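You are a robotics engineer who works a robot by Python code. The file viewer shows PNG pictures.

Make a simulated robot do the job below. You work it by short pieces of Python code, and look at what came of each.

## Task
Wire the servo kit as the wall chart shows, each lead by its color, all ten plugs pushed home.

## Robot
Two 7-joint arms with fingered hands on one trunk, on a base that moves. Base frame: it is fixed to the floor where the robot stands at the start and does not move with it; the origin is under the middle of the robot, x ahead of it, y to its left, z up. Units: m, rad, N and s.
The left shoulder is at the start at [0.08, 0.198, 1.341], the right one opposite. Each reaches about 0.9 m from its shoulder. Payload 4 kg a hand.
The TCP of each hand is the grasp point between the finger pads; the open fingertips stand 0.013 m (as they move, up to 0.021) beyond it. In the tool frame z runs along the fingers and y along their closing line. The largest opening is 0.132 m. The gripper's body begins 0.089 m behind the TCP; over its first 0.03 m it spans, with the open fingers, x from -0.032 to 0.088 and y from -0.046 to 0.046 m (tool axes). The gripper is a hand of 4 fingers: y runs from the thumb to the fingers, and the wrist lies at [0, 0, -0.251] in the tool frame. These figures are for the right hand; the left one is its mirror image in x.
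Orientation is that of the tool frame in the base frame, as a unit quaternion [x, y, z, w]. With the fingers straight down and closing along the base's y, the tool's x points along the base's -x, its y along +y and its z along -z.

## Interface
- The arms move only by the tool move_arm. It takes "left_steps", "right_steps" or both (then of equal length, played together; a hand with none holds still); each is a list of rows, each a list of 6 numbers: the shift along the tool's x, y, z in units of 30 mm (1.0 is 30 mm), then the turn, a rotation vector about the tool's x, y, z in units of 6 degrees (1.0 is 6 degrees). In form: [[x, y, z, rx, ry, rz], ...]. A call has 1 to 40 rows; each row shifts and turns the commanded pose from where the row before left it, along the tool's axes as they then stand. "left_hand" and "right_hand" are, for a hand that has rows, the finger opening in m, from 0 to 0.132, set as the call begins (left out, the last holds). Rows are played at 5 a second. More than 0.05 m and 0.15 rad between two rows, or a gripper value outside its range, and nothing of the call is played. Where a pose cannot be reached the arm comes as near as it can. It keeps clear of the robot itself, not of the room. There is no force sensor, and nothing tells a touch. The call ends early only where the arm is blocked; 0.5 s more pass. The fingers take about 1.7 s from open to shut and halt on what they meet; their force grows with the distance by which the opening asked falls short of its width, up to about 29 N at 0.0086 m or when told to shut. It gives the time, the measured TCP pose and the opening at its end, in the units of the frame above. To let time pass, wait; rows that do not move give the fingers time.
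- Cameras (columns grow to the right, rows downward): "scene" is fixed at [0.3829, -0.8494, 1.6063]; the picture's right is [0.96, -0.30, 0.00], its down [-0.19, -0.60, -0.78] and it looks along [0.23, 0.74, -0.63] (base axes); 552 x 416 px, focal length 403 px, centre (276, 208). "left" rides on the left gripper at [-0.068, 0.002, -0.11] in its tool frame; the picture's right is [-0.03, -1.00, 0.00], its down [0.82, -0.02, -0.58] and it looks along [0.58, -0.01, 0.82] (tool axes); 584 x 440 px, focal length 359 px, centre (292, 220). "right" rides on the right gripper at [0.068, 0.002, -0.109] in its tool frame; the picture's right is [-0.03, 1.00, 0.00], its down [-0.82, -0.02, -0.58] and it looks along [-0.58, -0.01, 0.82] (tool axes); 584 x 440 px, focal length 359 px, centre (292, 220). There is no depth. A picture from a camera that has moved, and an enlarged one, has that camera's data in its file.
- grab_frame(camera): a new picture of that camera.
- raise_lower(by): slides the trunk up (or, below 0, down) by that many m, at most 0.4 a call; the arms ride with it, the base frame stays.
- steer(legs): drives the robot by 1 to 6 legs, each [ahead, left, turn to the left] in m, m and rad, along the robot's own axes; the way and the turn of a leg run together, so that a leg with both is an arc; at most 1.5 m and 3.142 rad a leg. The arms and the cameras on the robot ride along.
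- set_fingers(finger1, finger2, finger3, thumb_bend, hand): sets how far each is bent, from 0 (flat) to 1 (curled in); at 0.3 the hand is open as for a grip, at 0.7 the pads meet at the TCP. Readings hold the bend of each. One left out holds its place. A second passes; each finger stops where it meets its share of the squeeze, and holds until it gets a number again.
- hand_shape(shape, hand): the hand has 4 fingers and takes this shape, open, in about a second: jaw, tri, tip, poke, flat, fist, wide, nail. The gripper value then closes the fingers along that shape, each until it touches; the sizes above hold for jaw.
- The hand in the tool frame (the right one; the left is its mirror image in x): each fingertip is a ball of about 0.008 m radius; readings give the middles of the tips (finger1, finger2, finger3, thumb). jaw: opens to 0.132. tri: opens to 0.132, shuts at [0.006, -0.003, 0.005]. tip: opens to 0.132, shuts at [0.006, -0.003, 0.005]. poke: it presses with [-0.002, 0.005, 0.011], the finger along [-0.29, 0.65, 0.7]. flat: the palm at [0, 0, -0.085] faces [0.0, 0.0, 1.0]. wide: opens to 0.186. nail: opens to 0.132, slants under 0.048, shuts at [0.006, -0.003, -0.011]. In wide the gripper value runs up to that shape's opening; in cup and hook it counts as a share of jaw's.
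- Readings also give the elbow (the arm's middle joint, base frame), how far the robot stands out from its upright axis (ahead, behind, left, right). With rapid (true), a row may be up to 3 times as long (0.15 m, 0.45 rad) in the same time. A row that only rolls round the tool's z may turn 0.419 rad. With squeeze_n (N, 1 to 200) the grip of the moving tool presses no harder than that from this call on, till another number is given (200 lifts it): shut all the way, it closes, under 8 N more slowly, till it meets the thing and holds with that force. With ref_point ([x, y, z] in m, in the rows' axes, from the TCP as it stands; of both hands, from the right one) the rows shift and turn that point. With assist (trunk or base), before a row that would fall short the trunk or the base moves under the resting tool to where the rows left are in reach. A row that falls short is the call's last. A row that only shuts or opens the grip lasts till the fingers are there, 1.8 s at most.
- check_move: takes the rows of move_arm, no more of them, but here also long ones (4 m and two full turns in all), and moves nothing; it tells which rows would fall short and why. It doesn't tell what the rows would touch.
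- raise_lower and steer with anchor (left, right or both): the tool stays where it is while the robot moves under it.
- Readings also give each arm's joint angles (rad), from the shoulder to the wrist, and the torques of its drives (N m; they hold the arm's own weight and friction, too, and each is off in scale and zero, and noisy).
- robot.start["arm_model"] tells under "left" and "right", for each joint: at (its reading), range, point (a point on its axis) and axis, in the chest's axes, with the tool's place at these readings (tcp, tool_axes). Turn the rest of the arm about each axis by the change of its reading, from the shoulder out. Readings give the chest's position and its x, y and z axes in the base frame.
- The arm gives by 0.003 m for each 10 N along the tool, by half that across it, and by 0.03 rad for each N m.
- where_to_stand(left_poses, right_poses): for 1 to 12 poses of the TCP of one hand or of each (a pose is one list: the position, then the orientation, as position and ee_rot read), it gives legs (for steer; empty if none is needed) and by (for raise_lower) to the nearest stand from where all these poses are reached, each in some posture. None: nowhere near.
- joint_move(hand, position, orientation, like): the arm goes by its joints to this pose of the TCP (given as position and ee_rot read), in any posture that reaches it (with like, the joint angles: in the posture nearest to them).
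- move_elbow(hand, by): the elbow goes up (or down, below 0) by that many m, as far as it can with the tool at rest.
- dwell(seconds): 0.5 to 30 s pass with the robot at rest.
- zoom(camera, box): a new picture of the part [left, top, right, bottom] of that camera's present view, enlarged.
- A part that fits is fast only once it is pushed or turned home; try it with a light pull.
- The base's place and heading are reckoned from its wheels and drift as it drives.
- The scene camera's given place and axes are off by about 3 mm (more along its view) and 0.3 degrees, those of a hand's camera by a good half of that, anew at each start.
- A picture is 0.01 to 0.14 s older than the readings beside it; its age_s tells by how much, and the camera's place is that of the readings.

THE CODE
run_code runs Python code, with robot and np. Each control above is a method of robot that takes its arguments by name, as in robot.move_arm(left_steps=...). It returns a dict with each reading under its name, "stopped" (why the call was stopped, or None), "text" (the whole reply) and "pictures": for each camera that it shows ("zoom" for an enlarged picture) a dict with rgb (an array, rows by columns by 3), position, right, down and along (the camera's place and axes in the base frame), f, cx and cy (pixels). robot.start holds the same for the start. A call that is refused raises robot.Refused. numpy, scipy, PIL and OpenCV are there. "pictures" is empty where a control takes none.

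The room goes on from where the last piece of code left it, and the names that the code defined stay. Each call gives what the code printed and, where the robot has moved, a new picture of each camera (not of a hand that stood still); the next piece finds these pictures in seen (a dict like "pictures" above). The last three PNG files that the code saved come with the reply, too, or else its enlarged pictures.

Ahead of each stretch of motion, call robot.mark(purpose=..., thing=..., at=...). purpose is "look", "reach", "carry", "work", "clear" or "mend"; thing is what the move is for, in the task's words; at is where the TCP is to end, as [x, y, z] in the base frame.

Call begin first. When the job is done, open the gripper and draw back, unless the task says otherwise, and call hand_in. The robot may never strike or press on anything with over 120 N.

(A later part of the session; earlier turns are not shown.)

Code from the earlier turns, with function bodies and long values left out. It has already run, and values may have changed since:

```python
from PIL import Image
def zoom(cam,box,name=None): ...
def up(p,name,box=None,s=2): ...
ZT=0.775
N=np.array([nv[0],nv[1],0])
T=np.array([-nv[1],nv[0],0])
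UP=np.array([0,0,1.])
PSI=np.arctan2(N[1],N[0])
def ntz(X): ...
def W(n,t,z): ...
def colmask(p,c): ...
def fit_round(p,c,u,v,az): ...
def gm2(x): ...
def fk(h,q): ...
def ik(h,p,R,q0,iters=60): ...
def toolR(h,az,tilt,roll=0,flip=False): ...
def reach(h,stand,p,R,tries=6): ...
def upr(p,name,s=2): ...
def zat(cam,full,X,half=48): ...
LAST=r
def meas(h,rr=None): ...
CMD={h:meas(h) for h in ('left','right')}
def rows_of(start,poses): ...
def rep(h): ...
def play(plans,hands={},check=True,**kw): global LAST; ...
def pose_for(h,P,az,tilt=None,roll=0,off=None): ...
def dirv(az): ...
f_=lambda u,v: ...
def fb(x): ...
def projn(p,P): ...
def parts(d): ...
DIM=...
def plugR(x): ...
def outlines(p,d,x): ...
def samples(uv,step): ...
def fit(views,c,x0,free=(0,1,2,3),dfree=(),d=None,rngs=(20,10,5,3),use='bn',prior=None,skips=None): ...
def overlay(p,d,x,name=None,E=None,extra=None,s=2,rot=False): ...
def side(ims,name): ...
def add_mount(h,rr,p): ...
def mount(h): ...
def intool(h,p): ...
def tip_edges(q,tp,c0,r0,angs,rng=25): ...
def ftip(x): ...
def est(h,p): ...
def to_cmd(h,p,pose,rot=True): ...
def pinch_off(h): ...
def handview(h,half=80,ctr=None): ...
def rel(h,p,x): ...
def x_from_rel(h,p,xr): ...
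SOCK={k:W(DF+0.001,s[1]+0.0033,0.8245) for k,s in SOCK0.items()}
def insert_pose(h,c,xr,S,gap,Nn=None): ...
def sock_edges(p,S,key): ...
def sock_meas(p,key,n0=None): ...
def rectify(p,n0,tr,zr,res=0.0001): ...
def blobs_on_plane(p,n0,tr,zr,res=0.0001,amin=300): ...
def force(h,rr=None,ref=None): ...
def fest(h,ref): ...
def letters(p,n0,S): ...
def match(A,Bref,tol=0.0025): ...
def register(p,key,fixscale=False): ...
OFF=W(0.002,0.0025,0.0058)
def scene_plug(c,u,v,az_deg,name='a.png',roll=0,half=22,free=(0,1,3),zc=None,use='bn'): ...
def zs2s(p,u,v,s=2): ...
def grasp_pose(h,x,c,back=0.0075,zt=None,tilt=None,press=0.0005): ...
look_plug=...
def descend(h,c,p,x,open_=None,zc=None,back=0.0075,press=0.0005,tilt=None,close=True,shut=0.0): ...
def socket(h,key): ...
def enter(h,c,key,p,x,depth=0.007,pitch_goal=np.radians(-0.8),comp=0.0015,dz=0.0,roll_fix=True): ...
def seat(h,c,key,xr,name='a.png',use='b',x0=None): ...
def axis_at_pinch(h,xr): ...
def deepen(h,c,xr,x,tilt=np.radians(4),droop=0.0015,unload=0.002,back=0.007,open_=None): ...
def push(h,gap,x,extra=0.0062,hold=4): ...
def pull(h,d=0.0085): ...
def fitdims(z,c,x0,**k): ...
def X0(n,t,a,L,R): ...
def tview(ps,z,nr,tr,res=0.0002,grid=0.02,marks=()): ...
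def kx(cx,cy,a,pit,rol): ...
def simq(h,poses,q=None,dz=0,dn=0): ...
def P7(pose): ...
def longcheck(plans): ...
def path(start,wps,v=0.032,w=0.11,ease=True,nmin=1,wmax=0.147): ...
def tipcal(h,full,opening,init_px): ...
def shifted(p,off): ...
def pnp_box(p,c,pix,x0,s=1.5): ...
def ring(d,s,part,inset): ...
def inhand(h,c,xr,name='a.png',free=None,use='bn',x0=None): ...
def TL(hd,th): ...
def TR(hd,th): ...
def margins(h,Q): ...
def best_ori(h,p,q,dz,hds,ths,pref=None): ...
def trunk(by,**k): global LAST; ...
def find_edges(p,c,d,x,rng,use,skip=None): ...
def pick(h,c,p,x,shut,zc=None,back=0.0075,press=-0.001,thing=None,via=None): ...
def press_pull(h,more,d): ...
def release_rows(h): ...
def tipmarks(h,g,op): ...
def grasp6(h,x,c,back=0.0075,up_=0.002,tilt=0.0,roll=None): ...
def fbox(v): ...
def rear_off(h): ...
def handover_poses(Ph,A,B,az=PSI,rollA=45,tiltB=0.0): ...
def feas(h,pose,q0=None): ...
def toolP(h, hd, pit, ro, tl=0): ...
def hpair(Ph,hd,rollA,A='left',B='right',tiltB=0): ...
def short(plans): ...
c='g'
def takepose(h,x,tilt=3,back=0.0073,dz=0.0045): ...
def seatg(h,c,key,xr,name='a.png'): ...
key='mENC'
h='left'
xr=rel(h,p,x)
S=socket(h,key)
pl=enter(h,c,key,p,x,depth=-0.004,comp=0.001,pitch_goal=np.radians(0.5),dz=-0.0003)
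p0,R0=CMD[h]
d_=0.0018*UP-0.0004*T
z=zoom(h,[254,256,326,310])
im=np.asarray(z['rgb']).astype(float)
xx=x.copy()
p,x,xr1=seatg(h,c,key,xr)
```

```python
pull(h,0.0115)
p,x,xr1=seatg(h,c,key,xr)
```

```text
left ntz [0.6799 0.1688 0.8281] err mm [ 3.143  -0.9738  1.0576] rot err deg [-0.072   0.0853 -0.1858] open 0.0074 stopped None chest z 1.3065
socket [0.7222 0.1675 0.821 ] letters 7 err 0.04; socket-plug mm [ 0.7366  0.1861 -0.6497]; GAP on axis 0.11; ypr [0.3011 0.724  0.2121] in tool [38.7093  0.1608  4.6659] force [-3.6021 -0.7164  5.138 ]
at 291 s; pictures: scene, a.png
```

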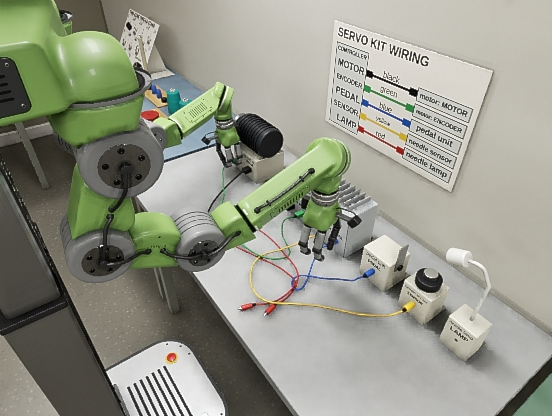

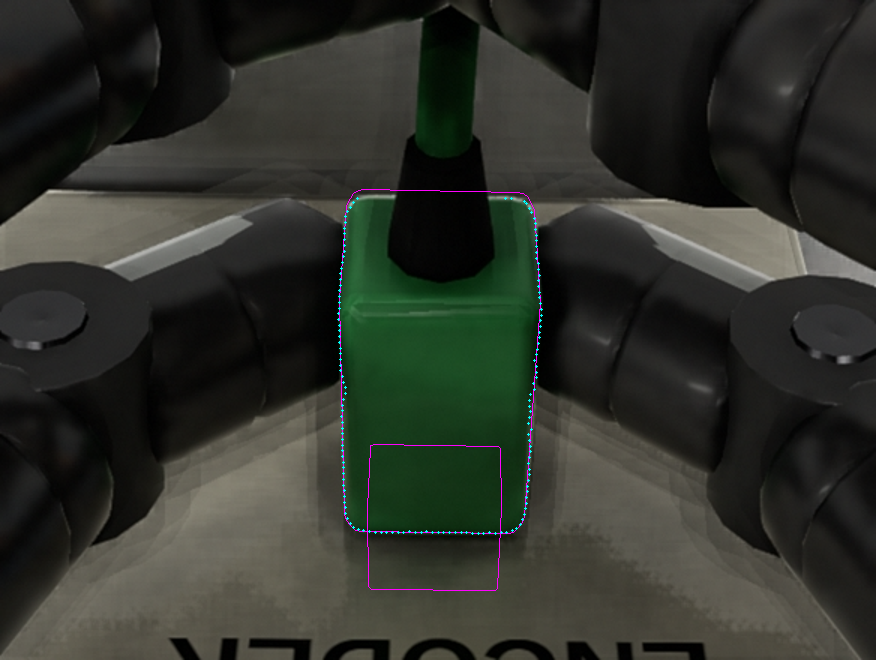

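```python
z1=zoom('scene',[230,280,294,328]); up(z1,'b.png',s=2)
xa=scene_plug('r',246,305,172,name='a.png',use='b'); xb=scene_plug('r',270,310,-155,name='a.png',use='b')
fr=robot.grab_frame(camera='right')['pictures']['right']
z3=zoom('scene',[215,245,335,335])
ga=grasp_pose('left',np.r_[xa[:3]-OFF,xa[3:]],'r',zt=ZT); gb=grasp_pose('right',np.r_[xb[:3]-OFF,xb[3:]],'r',zt=ZT)
tview([z3,z1],ZT+0.006,(0.36,0.60),(-0.50,-0.22),res=0.0003,grid=0.02,marks=tipmarks('left',ga,0.022)+tipmarks('right',gb,0.022)).save('c.png')
```

```text
r [ 0.3889 -0.3682  0.7814] [162.9   0.    0. ] 0.07548470028245902
r [ 0.4313 -0.4172  0.7814] [-165.5228    0.        0.    ] 0.18747359989788492
at 291 s; pictures: b.png, a.png, c.png
```

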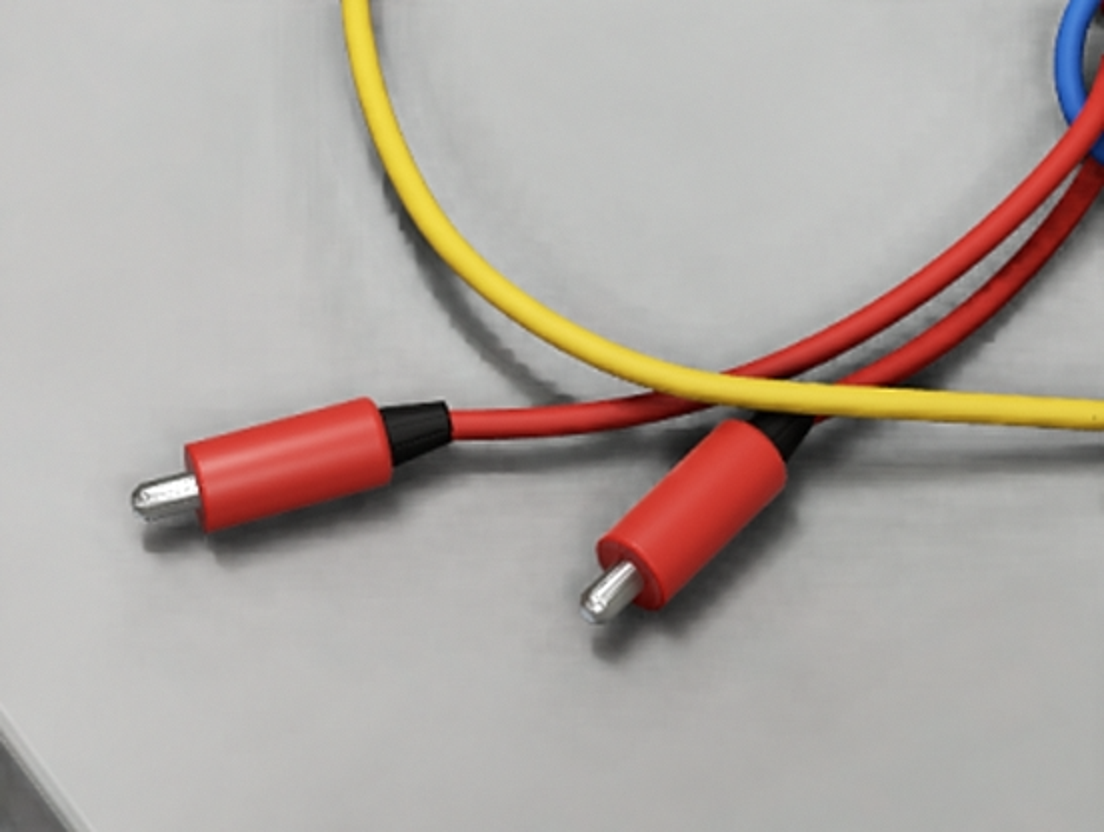

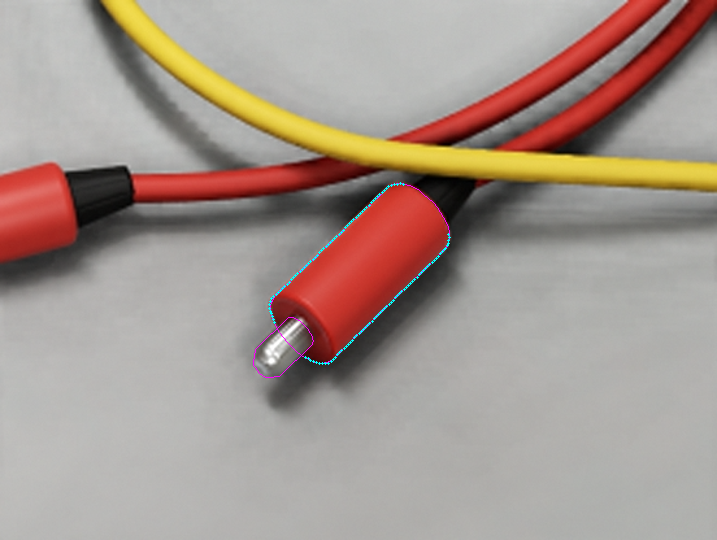

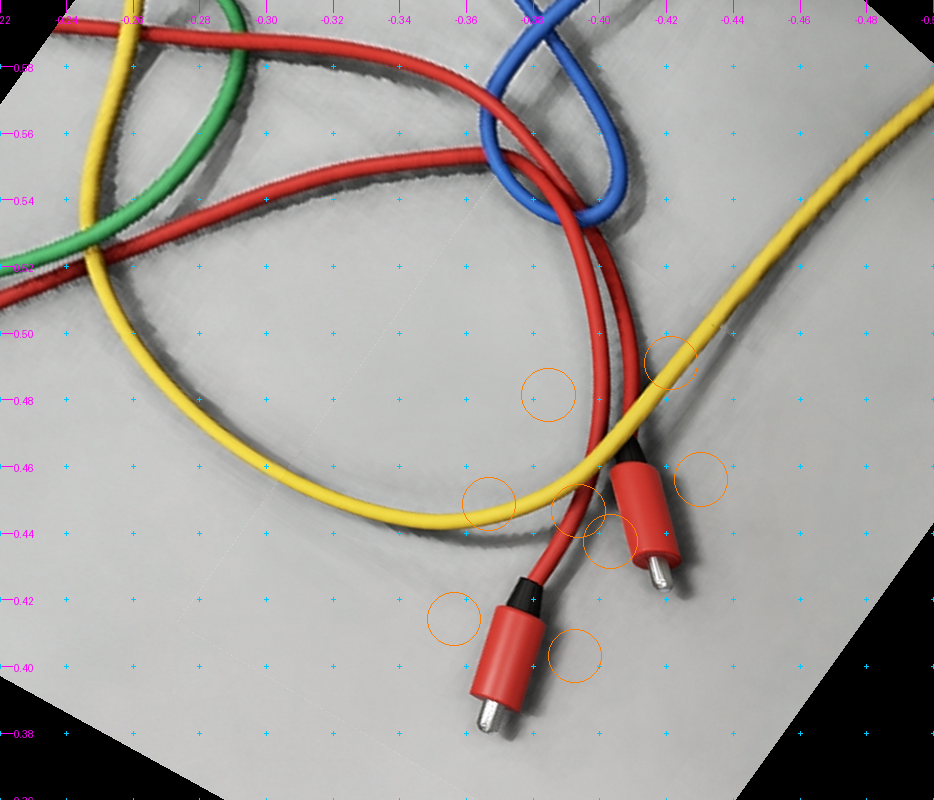

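```python
gaR=grasp_pose('right',xa,'r',zt=0.7827); gbR=grasp_pose('right',xb,'r',zt=0.7827); gaL=grasp_pose('left',xa,'r',zt=0.7827)
sC=pose_for('right',SOCK['cLAM']-0.02*N,PSI,np.radians(4)); sL=pose_for('right',SOCK['LAM']-0.015*N,PSI,np.radians(4))
hi_=lambda g:(g[0]+0.045*UP,g[1])
for nm,ps in (('ra',[gaR,hi_(gaR)]),('ra+cLAM+rb',[gaR,hi_(gaR),sC,gbR,hi_(gbR)]),('rb',[gbR,hi_(gbR)]),('rb+LAM',[gbR,hi_(gbR),sL]),('all',[gaR,hi_(gaR),sC,gbR,hi_(gbR),sL])):
    r_=robot.where_to_stand(right_poses=[P7(a) for a in ps]); print(nm,r_['text'][:200])
print('left ra',robot.where_to_stand(left_poses=[P7(gaL),P7(hi_(gaL))])['text'][:200])
pl=path(CMD['right'],[(W(0.50,-0.40,0.88),TR(145,0)),hi_(gaR),gaR])
pc=np.array(LAST['chest position']);Rc=np.array(LAST['chest axes']).T
for dz in (0,0.06,0.115):
    Q=simq('right',pl,dz=dz); P,Rr,pts,axs=fk('right',Q[-1,:7]); print(dz,margins('right',Q),Q[-1].round(2),'elbow',ntz(pc+dz*UP+Rc@pts[3]))
print(short({'right':pl}))
```

```text
ra legs: []
by: 0.0
ra+cLAM+rb legs: []
by: 0.0
rb legs: []
by: 0.0
rb+LAM legs: [[0.075, -0.075, 0.0]]
by: -0.1
all legs: [[0.15, -0.075, 0.0]]
by: 0.0
left ra legs: [[0.0, -0.075, 0.0]]
by: 0.0
0 (array([1.74, 0.08, 0.23, 0.99, 0.41, 0.26, 0.96]), np.float64(0.1)) [ 0.02 -1.    1.13  1.53  2.46  2.05 -1.97  0.  ] elbow [ 0.1207 -0.375   1.0539]
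0.06 (array([1.74, 0.23, 0.51, 1.01, 0.32, 0.44, 1.05]), np.float64(0.2)) [ 0.02 -0.85  0.91  1.48  2.54  1.87 -1.88  0.  ] elbow [ 0.1237 -0.3751  1.0905]
0.115 (array([1.74, 0.35, 0.72, 1.06, 0.24, 0.63, 1.14]), np.float64(0.1)) [ 0.01 -0.72  0.74  1.4   2.62  1.7  -1.8   0.  ] elbow [ 0.1316 -0.3752  1.1281]
every row is in reach
at 291 s; pictures: scene
```

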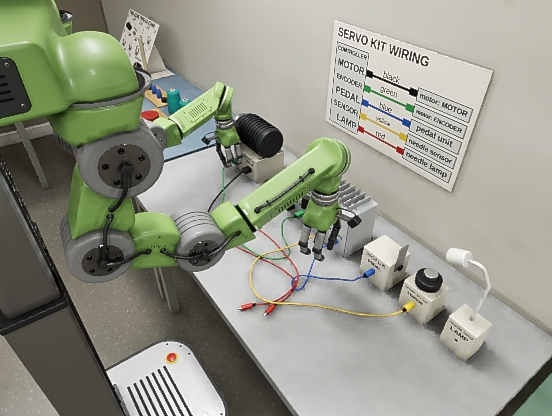

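```python
h='right'; c='r'; x=xa.copy()
g=grasp_pose(h,x,c,zt=0.7827,tilt=np.radians(6)); hov=(g[0]+0.042*UP,g[1]); print(ntz(hov[0]))
plR=path(CMD[h],[(W(0.50,-0.40,0.885),TR(143,3)),hov],v=0.022,w=0.1)
p0,R0=CMD['left']; a=(p0+0.0025*N,R0); rows1=[a,a,a,(a[0]+0.002*UP,R0)]
parkL=(W(0.54,0.20,0.93),R0)
plL=rows1+path(rows1[-1],[(a[0]+0.032*UP-0.010*N,R0),parkL],v=0.024)
msg=short({'right':plR+path(hov,[g],v=0.013),'left':plL}); print(len(plR),len(plL),msg)
if 'short' not in msg:
    robot.mark(purpose='clear',thing='green plug in the motor ENCODER socket',at=[float(a_) for a_ in parkL[0]])
    robot.mark(purpose='reach',thing='first red plug',at=[float(a_) for a_ in hov[0]])
    play({'right':plR,'left':plL},{'right':0.022,'left':0.030})
    p,x=look_plug(h,c,x,free=(0,1,2,3),half=70)
    print('est-meas',ntz(est(h,p)[0]-meas(h)[0]))
    fl=robot.grab_frame(camera='left')['pictures']['left']
```

```text
[ 0.4284 -0.3773  0.8391]
12 13 every row is in reach
right ntz [ 0.4276 -0.3755  0.8387] err mm [-0.7805  1.8091 -0.3541] rot err deg [-0.0192 -0.2767  0.0233] open 0.0213 stopped None chest z 1.3063
left ntz [0.5408 0.1991 0.9331] err mm [ 0.7828 -0.9089  3.1   ] rot err deg [ 0.0998 -0.29   -0.1805] open 0.03 stopped None chest z 1.3063
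plug [ 0.3945 -0.371   0.787 ] [163.5874   0.       0.    ] rms 0.25 in tool [-28.9356   4.7449  56.2812]
est-meas [ 0.0014 -0.0011  0.0013]
at 294 s; pictures: scene, right, left, a.png
```

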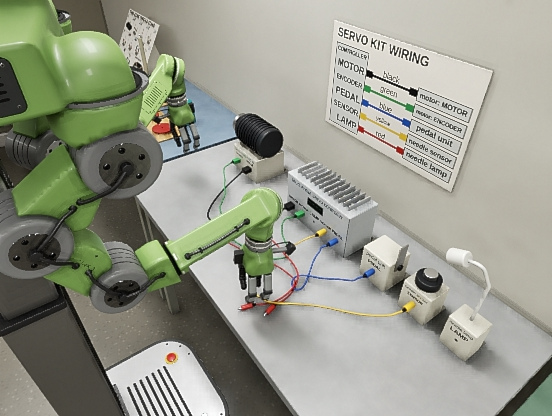

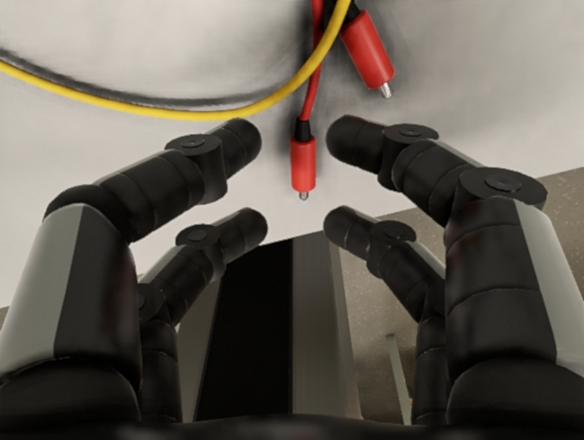

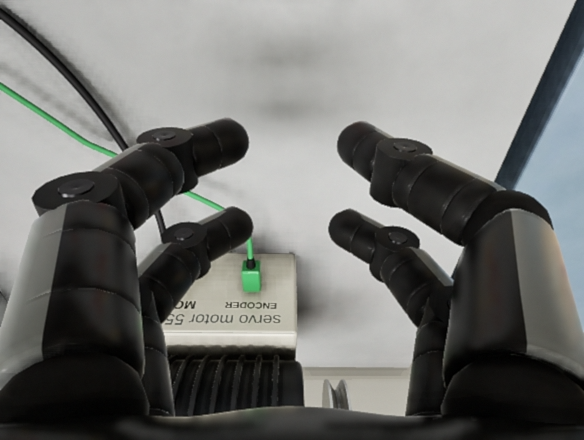

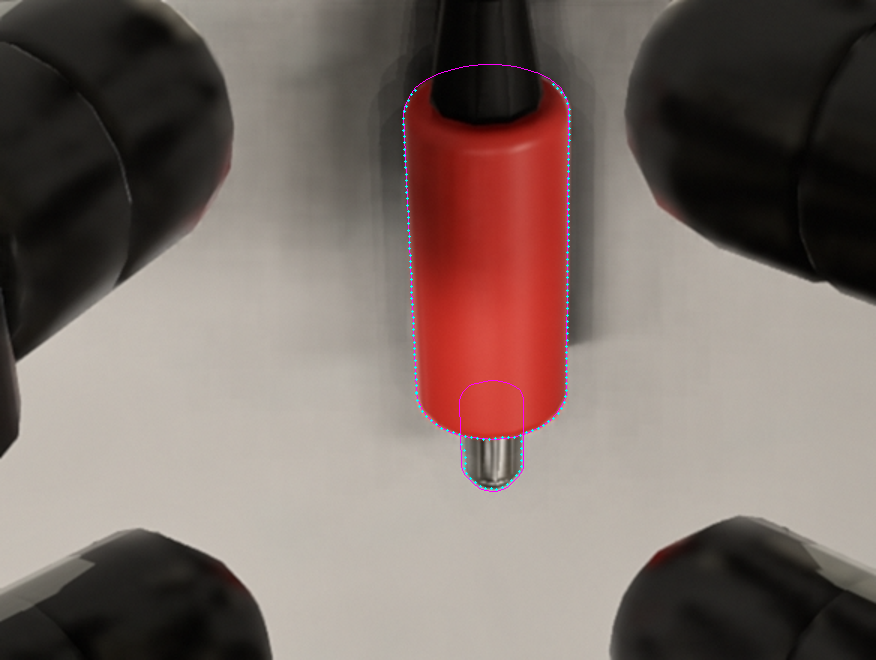

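```python
f=robot.grab_frame(camera=h)['pictures'][h]; zz=zoom(h,[190,0,450,196])
zt=x[2]-0.0064; e=dirv(x[3]); lf=np.cross(UP,e)
gp=grasp_pose(h,x,c,zt=zt,press=-0.001); g0=(gp[0]+0.013*e,gp[1])
tview([f,zz],zt+0.008,(0.37,0.49),(-0.44,-0.32),res=0.00015,grid=0.01,marks=tipmarks(h,gp,0.019)+tipmarks(h,g0,0.019)).save('b.png')
```

```text
at 294 s; pictures: b.png
```

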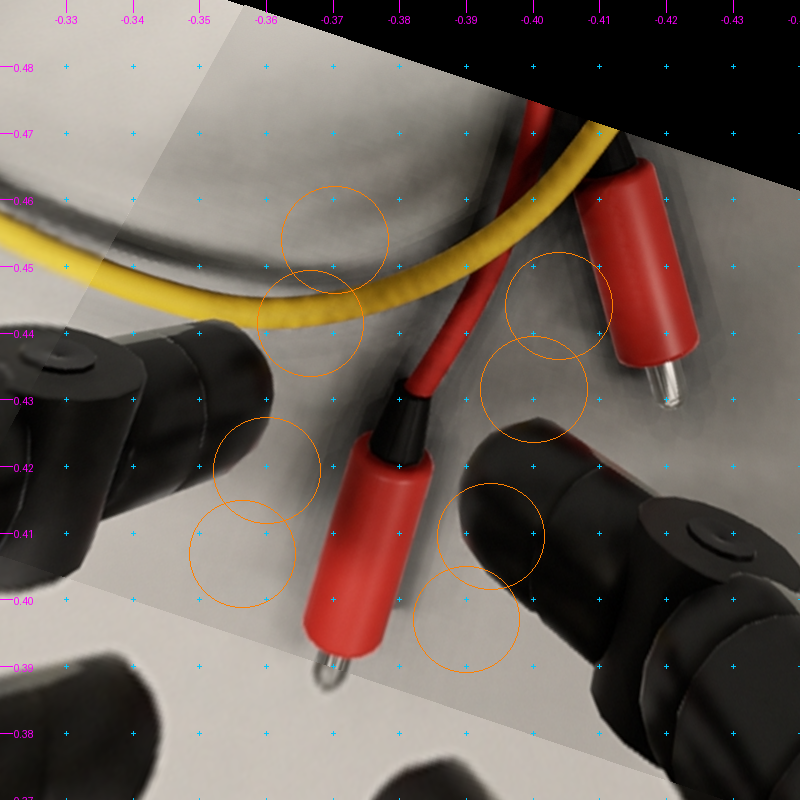

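```python
gp=grasp_pose(h,x,c,zt=zt,press=-0.0012,back=0.008)
g=to_cmd(h,p,gp,rot=False); g0=(g[0]+0.023*e+0.0015*UP,g[1]); print(ntz(g[0]))
robot.mark(purpose='reach',thing='first red plug',at=[float(a) for a in g[0]])
tq=LAST[h+'_joint torques']
pl=path(CMD[h],[(g0[0]+0.018*UP-0.002*e,g[1]),g0],v=0.013,w=0.05)+path(g0,[(g[0]+0.004*e+0.001*UP,g[1]),g],v=0.007,ease=False)
msg=short({h:pl}); print(msg)
if 'short' not in msg:
    play({h:pl},{h:0.020}); print(fest(h,tq),LAST[h+'_fingertips'])
    p=handview(h,90); x1,_=fit([p],c,x,free=(0,1,3),rngs=(30,20,10),use='b'); x1,_=fit([p],c,x1,free=(0,1,2,3),rngs=(8,5,3)); overlay(p,DIM[c],x1,'a.png',fit.E[0],s=1.5)
    xr=rel(h,p,x1); print(ntz(x1[:3]),np.degrees(x1[3]-PSI),fit.rms,axis_at_pinch(h,xr),xr[1][:,0])
```

```text
[ 0.4307 -0.3825  0.7939]
every row is in reach
right ntz [ 0.429  -0.381   0.7932] err mm [-1.6369  1.4623 -0.6564] rot err deg [-0.1094  0.0342 -0.2038] open 0.0193 stopped None chest z 1.3016
[ 1.098  -0.1693 -2.0611] [[0.0182, 0.0183, 0.0052], [-0.0175, 0.0178, 0.0045], [-0.0169, -0.0186, 0.0047], [0.0184, -0.017, 0.0054]]
[ 0.3947 -0.3707  0.7871] 163.58434234712618 0.2691200355508272 (array([-0.018 , -0.001 ,  0.0085]), np.float64(0.0198731144641345)) [-1.      0.0026  0.0036]
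at 296 s; pictures: scene, right, a.png
```

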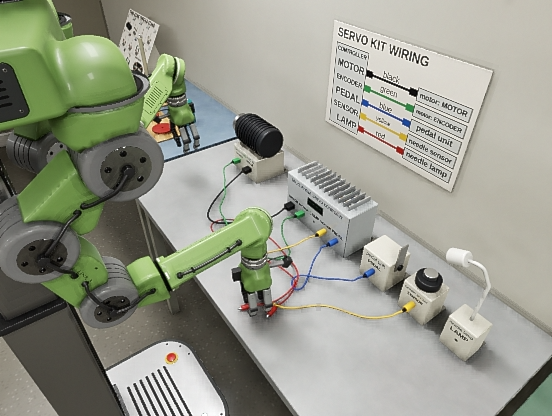

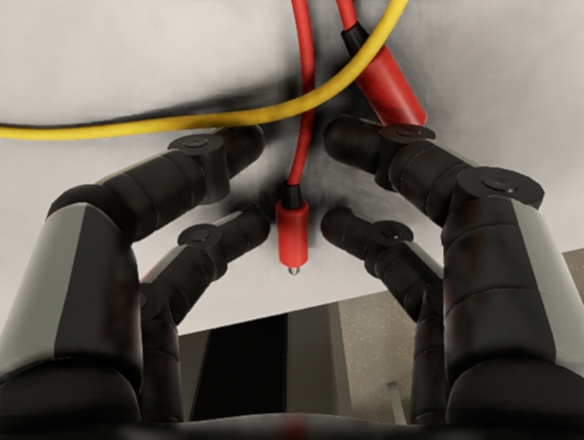

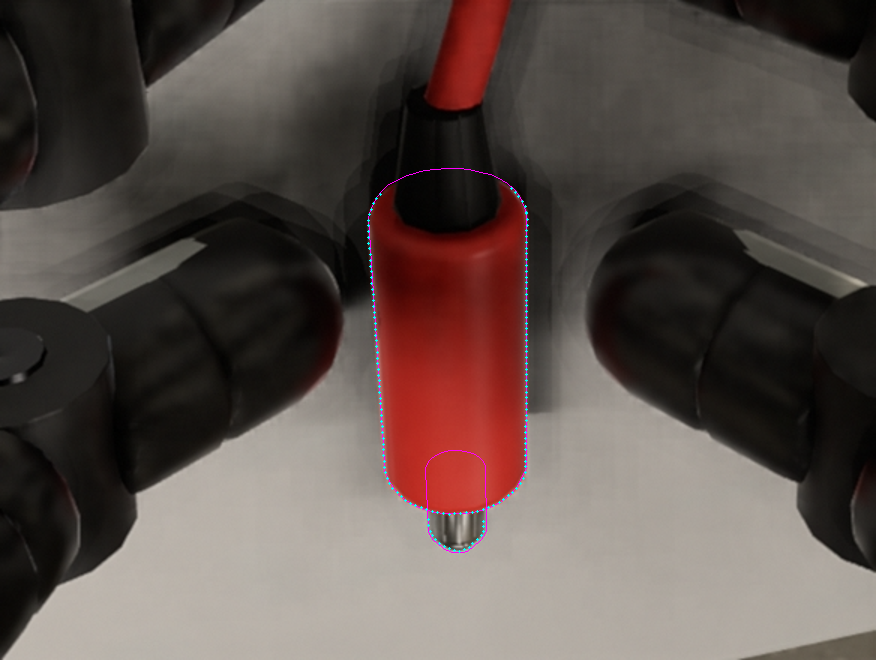

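```python
x=x1; g=CMD[h]
play({h:[g]*4},{h:0.0}); print(fest(h,tq),LAST[h+'_fingertips'])
p,x,xr=inhand(h,c,None,x0=x); print(axis_at_pinch(h,xr))
```

```text
right ntz [ 0.431  -0.3809  0.7967] err mm [0.2919 1.5606 2.8436] rot err deg [-0.1094  0.0342 -0.2038] open 0.0 stopped None chest z 1.3024
[ 0.0604  0.104  -7.7393] [[0.0183, 0.0041, 0.0049], [-0.0178, 0.0072, 0.0045], [-0.018, -0.0095, 0.0044], [0.0179, -0.0036, 0.0052]]
plug ntz [ 0.3963 -0.3717  0.7865] yaw/pitch/roll [165.9646   1.5524   0.    ] rms 0.22 in tool [-37.6705  -0.0586  10.9052] [-0.9985  0.0458  0.0308]
(array([-0.018 , -0.001 ,  0.0103]), np.float64(0.01970053646875999))
at 298 s; pictures: scene, right, a.png
```

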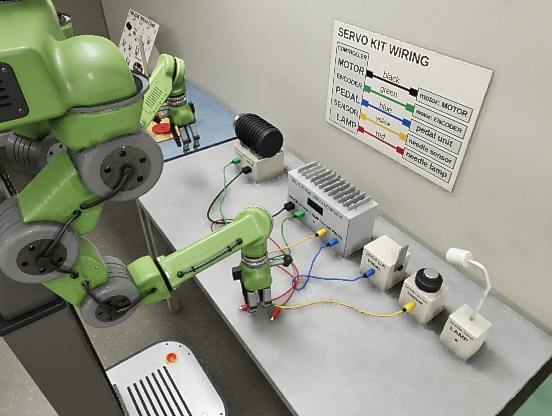

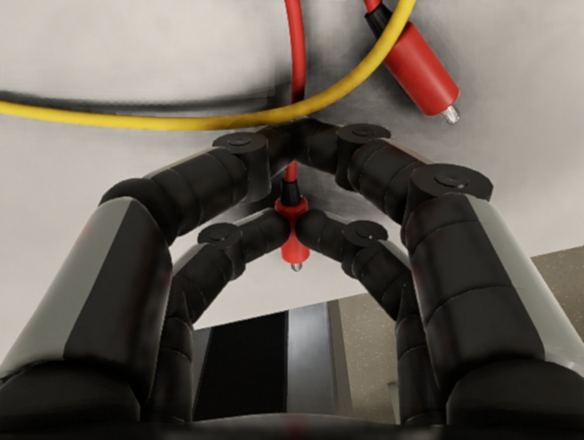

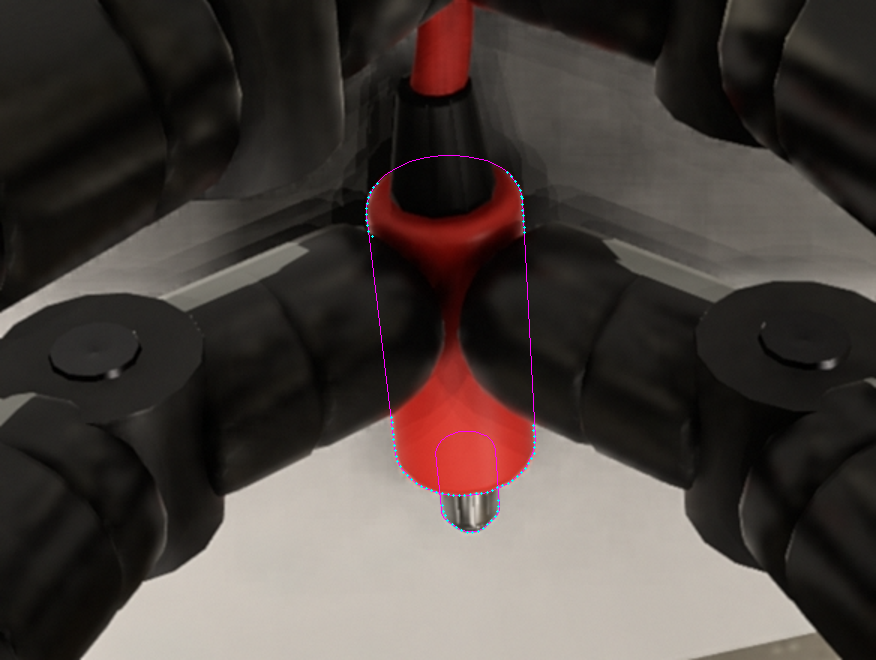

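```python
p0,R0=CMD[h]; g=(p0-0.001*UP-0.0008*R0[:,1],R0)
robot.mark(purpose='mend',thing='first red plug',at=[float(a) for a in g[0]])
play({h:[g]*3},{h:0.019}); print(fest(h,tq),LAST[h+'_fingertips'])
p,x,xr=inhand(h,c,None,x0=x,free=(0,1,2,3),name='b.png'); print(axis_at_pinch(h,xr))
play({h:[g]*4},{h:0.0065},squeeze_n=10); print(fest(h,tq),LAST[h+'_fingertips'])
p,x,xr=inhand(h,c,None,x0=x); print(axis_at_pinch(h,xr))
```

```text
right ntz [ 0.4293 -0.3809  0.7958] err mm [-1.6102  0.8219  2.9436] rot err deg [-0.1094  0.0342 -0.2038] open 0.0212 stopped None chest z 1.3023
[ 0.7673  0.6089 -3.9018] [[0.0181, 0.0181, 0.0048], [-0.0181, 0.0183, 0.0048], [-0.0166, -0.0188, 0.0047], [0.0182, -0.018, 0.0051]]
plug ntz [ 0.3953 -0.3741  0.787 ] yaw/pitch/roll [169.4546   1.5524   0.    ] rms 0.18 in tool [-36.8287   1.7371   8.044 ] [-0.9939  0.1058  0.0315]
(array([-0.018 , -0.0003,  0.0074]), np.float64(0.01894442540319858))
right ntz [ 0.4303 -0.3808  0.7939] err mm [-0.6301  0.9184  1.0436] rot err deg [-0.1094  0.0342 -0.2038] open 0.0091 stopped None chest z 1.3024
[ 0.7283 -0.139  -3.8178] [[0.018, 0.0046, 0.0021], [-0.0178, 0.0108, 0.0045], [-0.0181, -0.0112, 0.0039], [0.0181, -0.0068, 0.0033]]
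plug ntz [ 0.3959 -0.3725  0.7868] yaw/pitch/roll [169.156    1.4527   0.    ] rms 0.27 in tool [-36.4793   1.9751   8.3902] [-0.9945  0.101   0.0293]
(array([-0.018 ,  0.0001,  0.0078]), np.float64(0.018582281928344997))
at 300 s; pictures: scene, right, b.png, a.png
```

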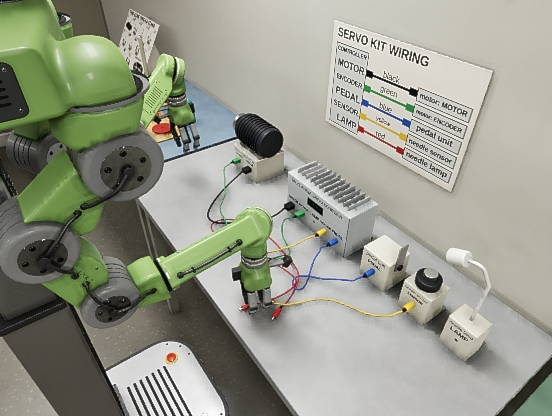

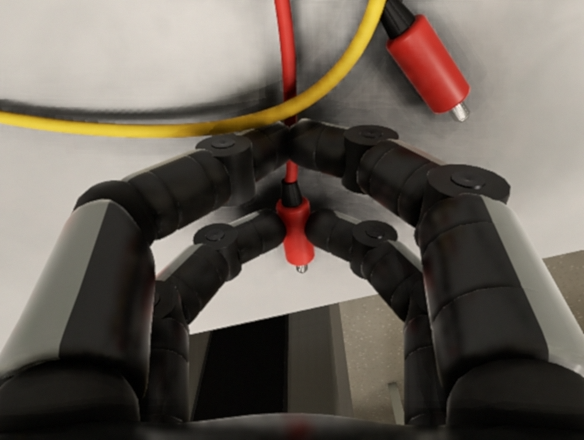

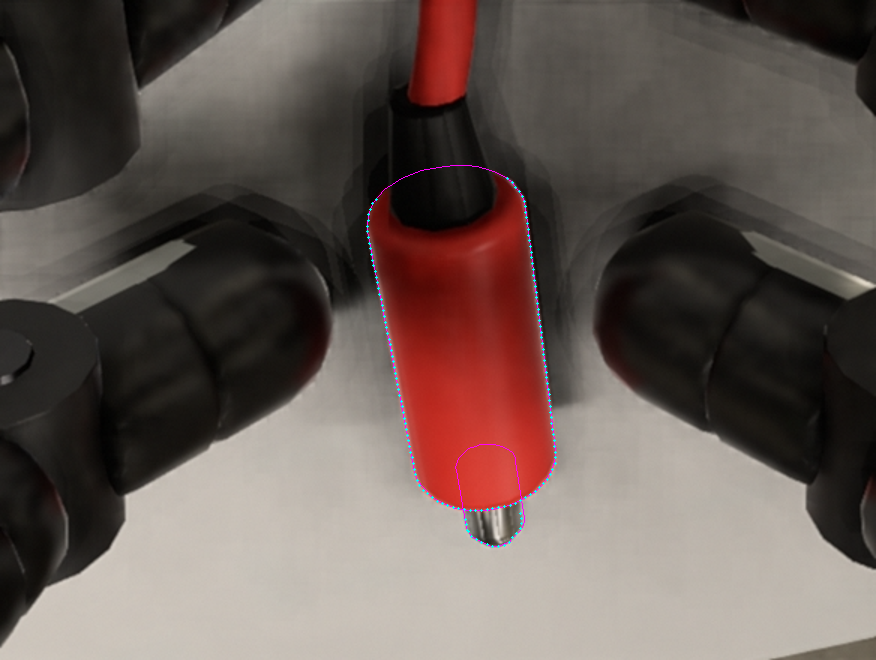

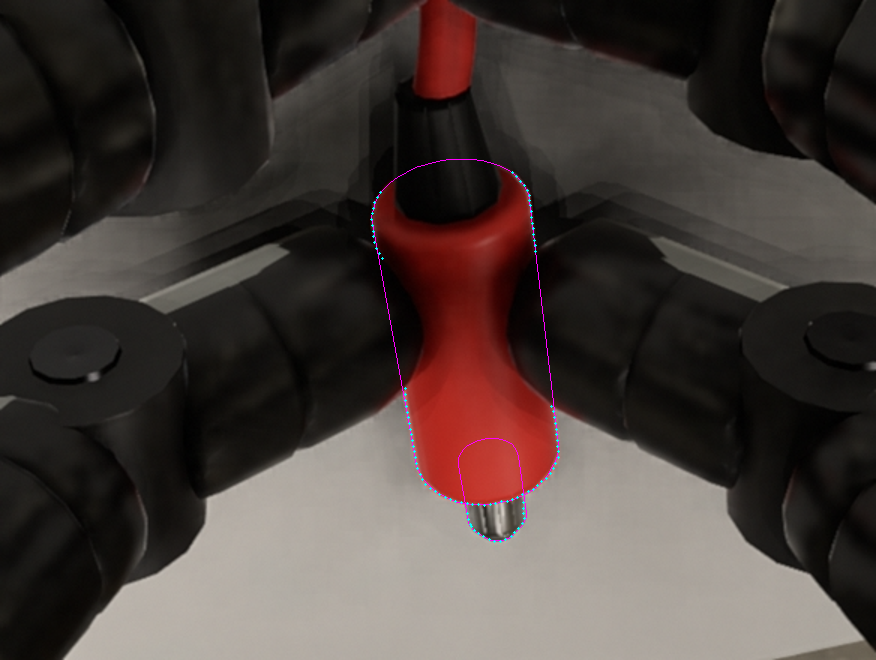

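```python
p0,R0=CMD[h]
robot.mark(purpose='carry',thing='first red plug to the controller LAMP socket',at=[float(a) for a in SOCK['cLAM']-0.065*N])
play({h:[(p0+UP*z_,R0) for z_ in (0.004,0.011,0.019,0.028)]}); print(fest(h,tq),LAST[h+'_fingertips'])
p,x,xr=inhand(h,c,xr); print(axis_at_pinch(h,xr))
fs=robot.grab_frame(camera='scene')['pictures']['scene']; z2=zat('scene',fs,x[:3]-OFF+0.03*N,36); up(z2,'c.png',s=1.5)
```

```text
right ntz [ 0.4308 -0.3812  0.8202] err mm [-0.1234  0.5399 -0.6564] rot err deg [-0.1094  0.0342 -0.2038] open 0.0059 stopped None chest z 1.2999
[ 1.3681  0.1455 -1.5628] [[0.0178, 0.0105, 0.0045], [-0.0177, 0.0102, 0.0054], [-0.0179, -0.0108, 0.0051], [0.0182, -0.0106, 0.0062]]
plug ntz [ 0.4054 -0.3599  0.8068] yaw/pitch/roll [-240.4531  -11.7127   -0.0214] rms 1.31 in tool [-31.9081 -13.2838  14.1621] [-0.7075 -0.6784 -0.1981]
(array([-0.018 ,  0.0001,  0.0181]), np.float64(0.01965823805333039))
at 302 s; pictures: scene, right, a.png, c.png
```

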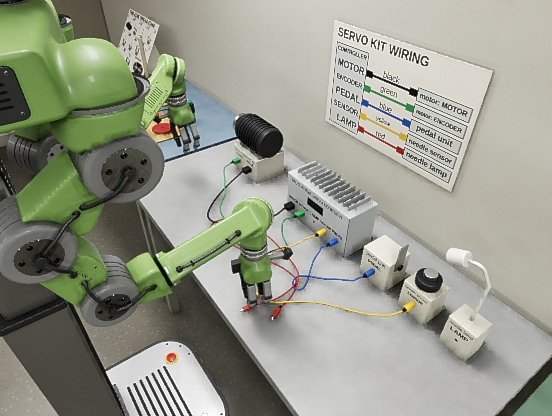

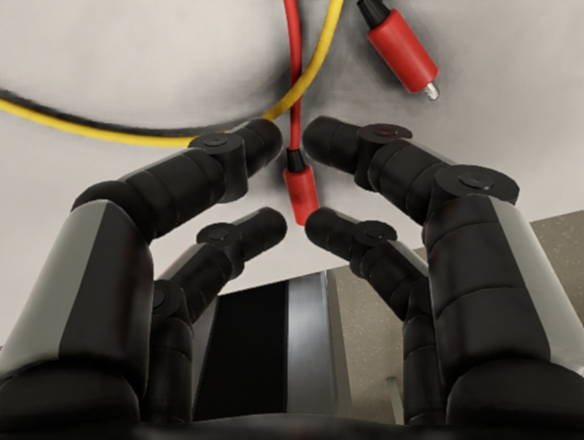

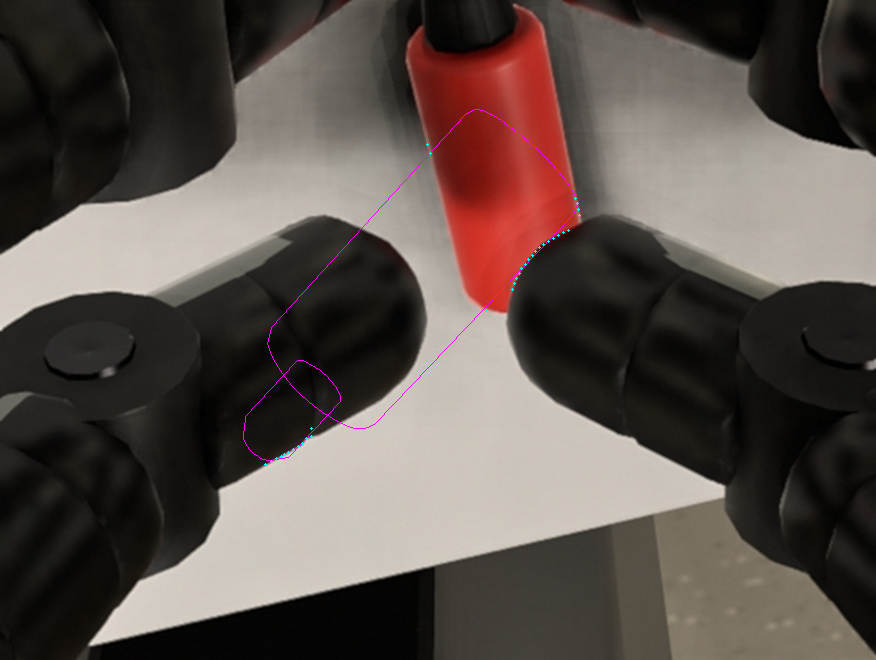

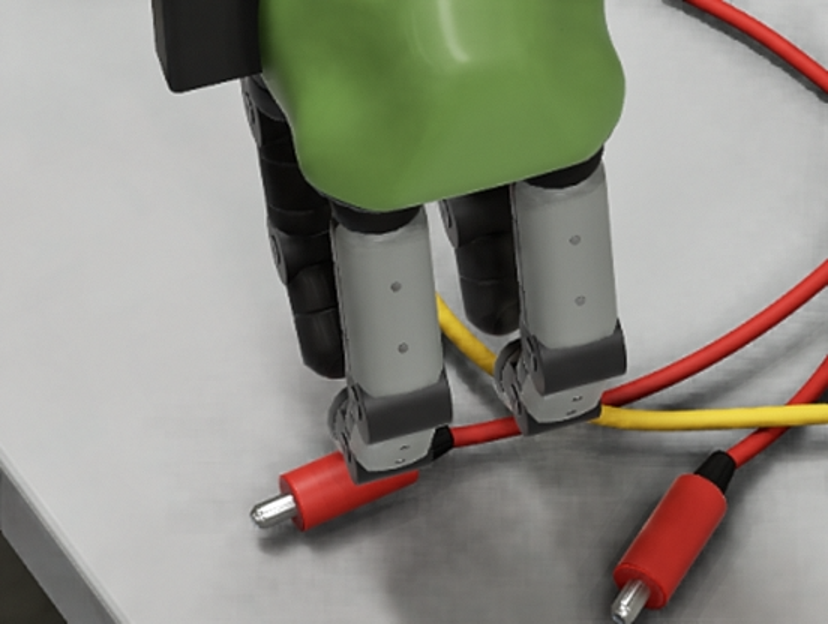

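```python
x=np.r_[W(0.396,-0.374,0.787),PSI+np.radians(172),0,0]
p,x=look_plug(h,c,x,free=(0,1,3),half=70,use='b',name='b.png')
f=robot.grab_frame(camera=h)['pictures'][h]; zz=zoom(h,[190,0,450,196])
e=dirv(x[3]); lf=np.cross(UP,e); gp=grasp_pose(h,x,c,zt=zt,press=-0.001)
tview([f,zz],zt+0.004,(0.37,0.49),(-0.45,-0.32),res=0.00015,grid=0.01,marks=tipmarks(h,gp,0.022)).save('c.png')
robot.mark(purpose='mend',thing='first red plug, with the nail shape',at=[float(a) for a in gp[0]-0.016*UP])
LAST=robot.hand_shape(shape='nail',hand='right'); print(LAST['right_opening'],LAST['right_fingertips'])
print(LAST['text'][:1500])
```

```text
plug [ 0.3968 -0.3778  0.787 ] [173.5862   0.       0.    ] rms 0.52 in tool [-34.931    6.3553  33.9594]
0.122 [[0.0181, 0.0709, 0.0057], [-0.018, 0.0713, 0.0064], [-0.0181, -0.0716, 0.0061], [0.0175, -0.0711, 0.0061]]
clock: 303.3
left_position: [0.4507, 0.3593, 0.9331]
left_ee_rot: [0.987, 0.16, 0.035, -0.008]
left_opening: 0.03
left_shape: jaw
left_bend: [0.61, 0.61, 0.61, 0.61]
left_fingertips: [[-0.0183, 0.0224, 0.0049], [0.0177, 0.0229, 0.0051], [0.0179, -0.0236, 0.0045], [-0.0193, -0.0226, 0.0054]]
left_joint angles: [0.494, -0.503, 1.484, 1.023, 2.173, 2.519, 0.08]
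left_joint torques: [0.07, 5.21, 11.65, 6.05, 0.06, -0.16, 0.02]
left_elbow: [0.2356, 0.1345, 1.0898]
right_position: [0.529, -0.2262, 0.8204]
right_ee_rot: [1.0, 0.015, 0.0, 0.001]
right_opening: 0.122
right_shape: nail
right_bend: [0.31, 0.32, 0.32, 0.33]
right_fingertips: [[0.0181, 0.0709, 0.0057], [-0.018, 0.0713, 0.0064], [-0.0181, -0.0716, 0.0061], [0.0175, -0.0711, 0.0061]]
right_joint angles: [0.028, -0.988, 1.148, 1.611, 2.356, 2.215, -2.087]
right_joint torques: [0.38, 1.36, 9.26, 6.98, 0.09, 0.02, -0.04]
right_elbow: [0.2337, -0.318, 1.0456]
trunk travel left (down, up): [-0.711, 0.129]
robot x, y, heading: [0.1715, -0.1317, 0.327]
stands out: [0.455, 0.275, 0.438, 0.288]
chest position: [0.1703, -0.1327, 1.2999]
chest axes: [[0.9462, 0.3234, -0.0009], [-0.3234, 0.9462, -0.0004], [0.0007, 0.0006, 1.0]]
at 303 s; pictures: scene, right, b.png, c.png
```

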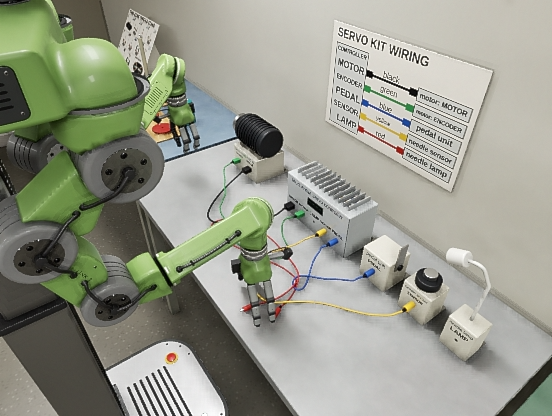

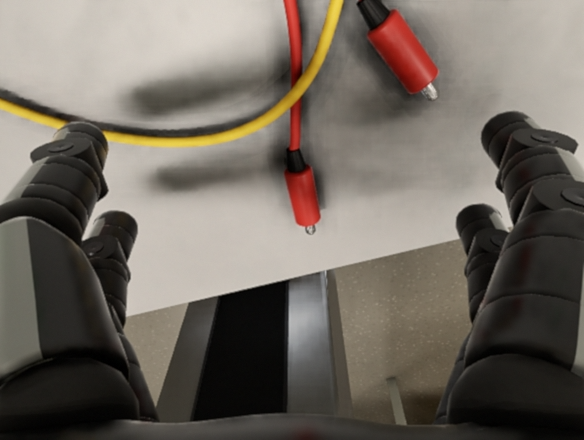

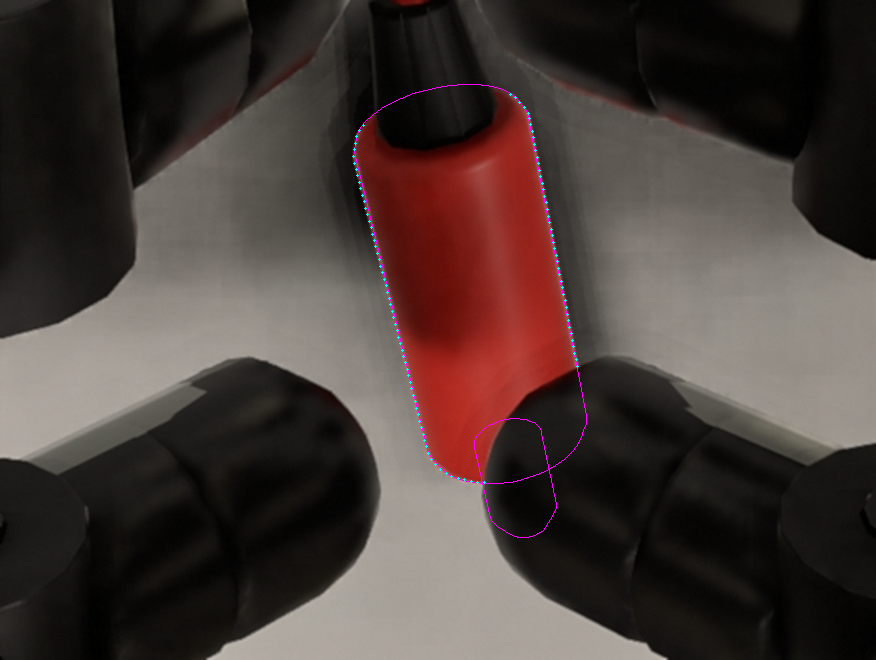

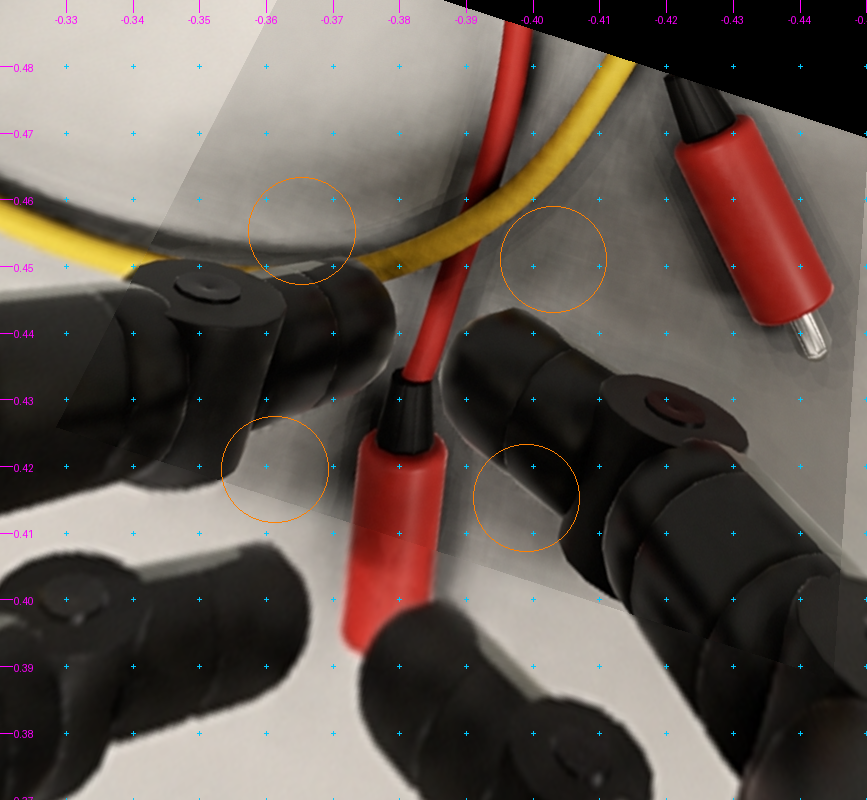

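```python
p,x=look_plug(h,c,x,free=(0,1,2,3),half=70,name='b.png')
zt=x[2]-0.0064; e=dirv(x[3]); lf=np.cross(UP,e)
gp=grasp_pose(h,x,c,zt=zt,press=-0.001,back=0.007); g=to_cmd(h,p,gp,rot=False)
hov=(np.r_[(g[0]+0.020*e)[:2],0.812],g[1])
play({h:path(CMD[h],[hov],v=0.005,nmin=7)},{h:0.023},squeeze_n=200); print(LAST['right_fingertips'],LAST['right_bend'])
fs=robot.grab_frame(camera='scene')['pictures']['scene']; z2=zat('scene',fs,x[:3]-OFF+0.02*N+0.02*UP,30); up(z2,'c.png',s=1.5)
pv=handview(h,130,ctr=np.array([-0.018,0,-0.005])); up(pv,'a.png',s=1.5)
```

```text
plug [ 0.3972 -0.378   0.7876] [173.6636   0.       0.    ] rms 0.30 in tool [-34.6369   6.3958  33.5265]
right ntz [ 0.4138 -0.3793  0.8101] err mm [-1.1285  0.63   -1.9   ] rot err deg [ 0.      0.     -0.2925] open 0.0314 stopped None chest z 1.2999
[[0.0171, 0.0214, -0.0112], [-0.018, 0.0207, -0.0108], [-0.0178, -0.0216, -0.0108], [0.0178, -0.0275, -0.0117]] [0.68, 0.67, 0.67, 0.47]
at 306 s; pictures: scene, right, b.png, c.png, a.png
```

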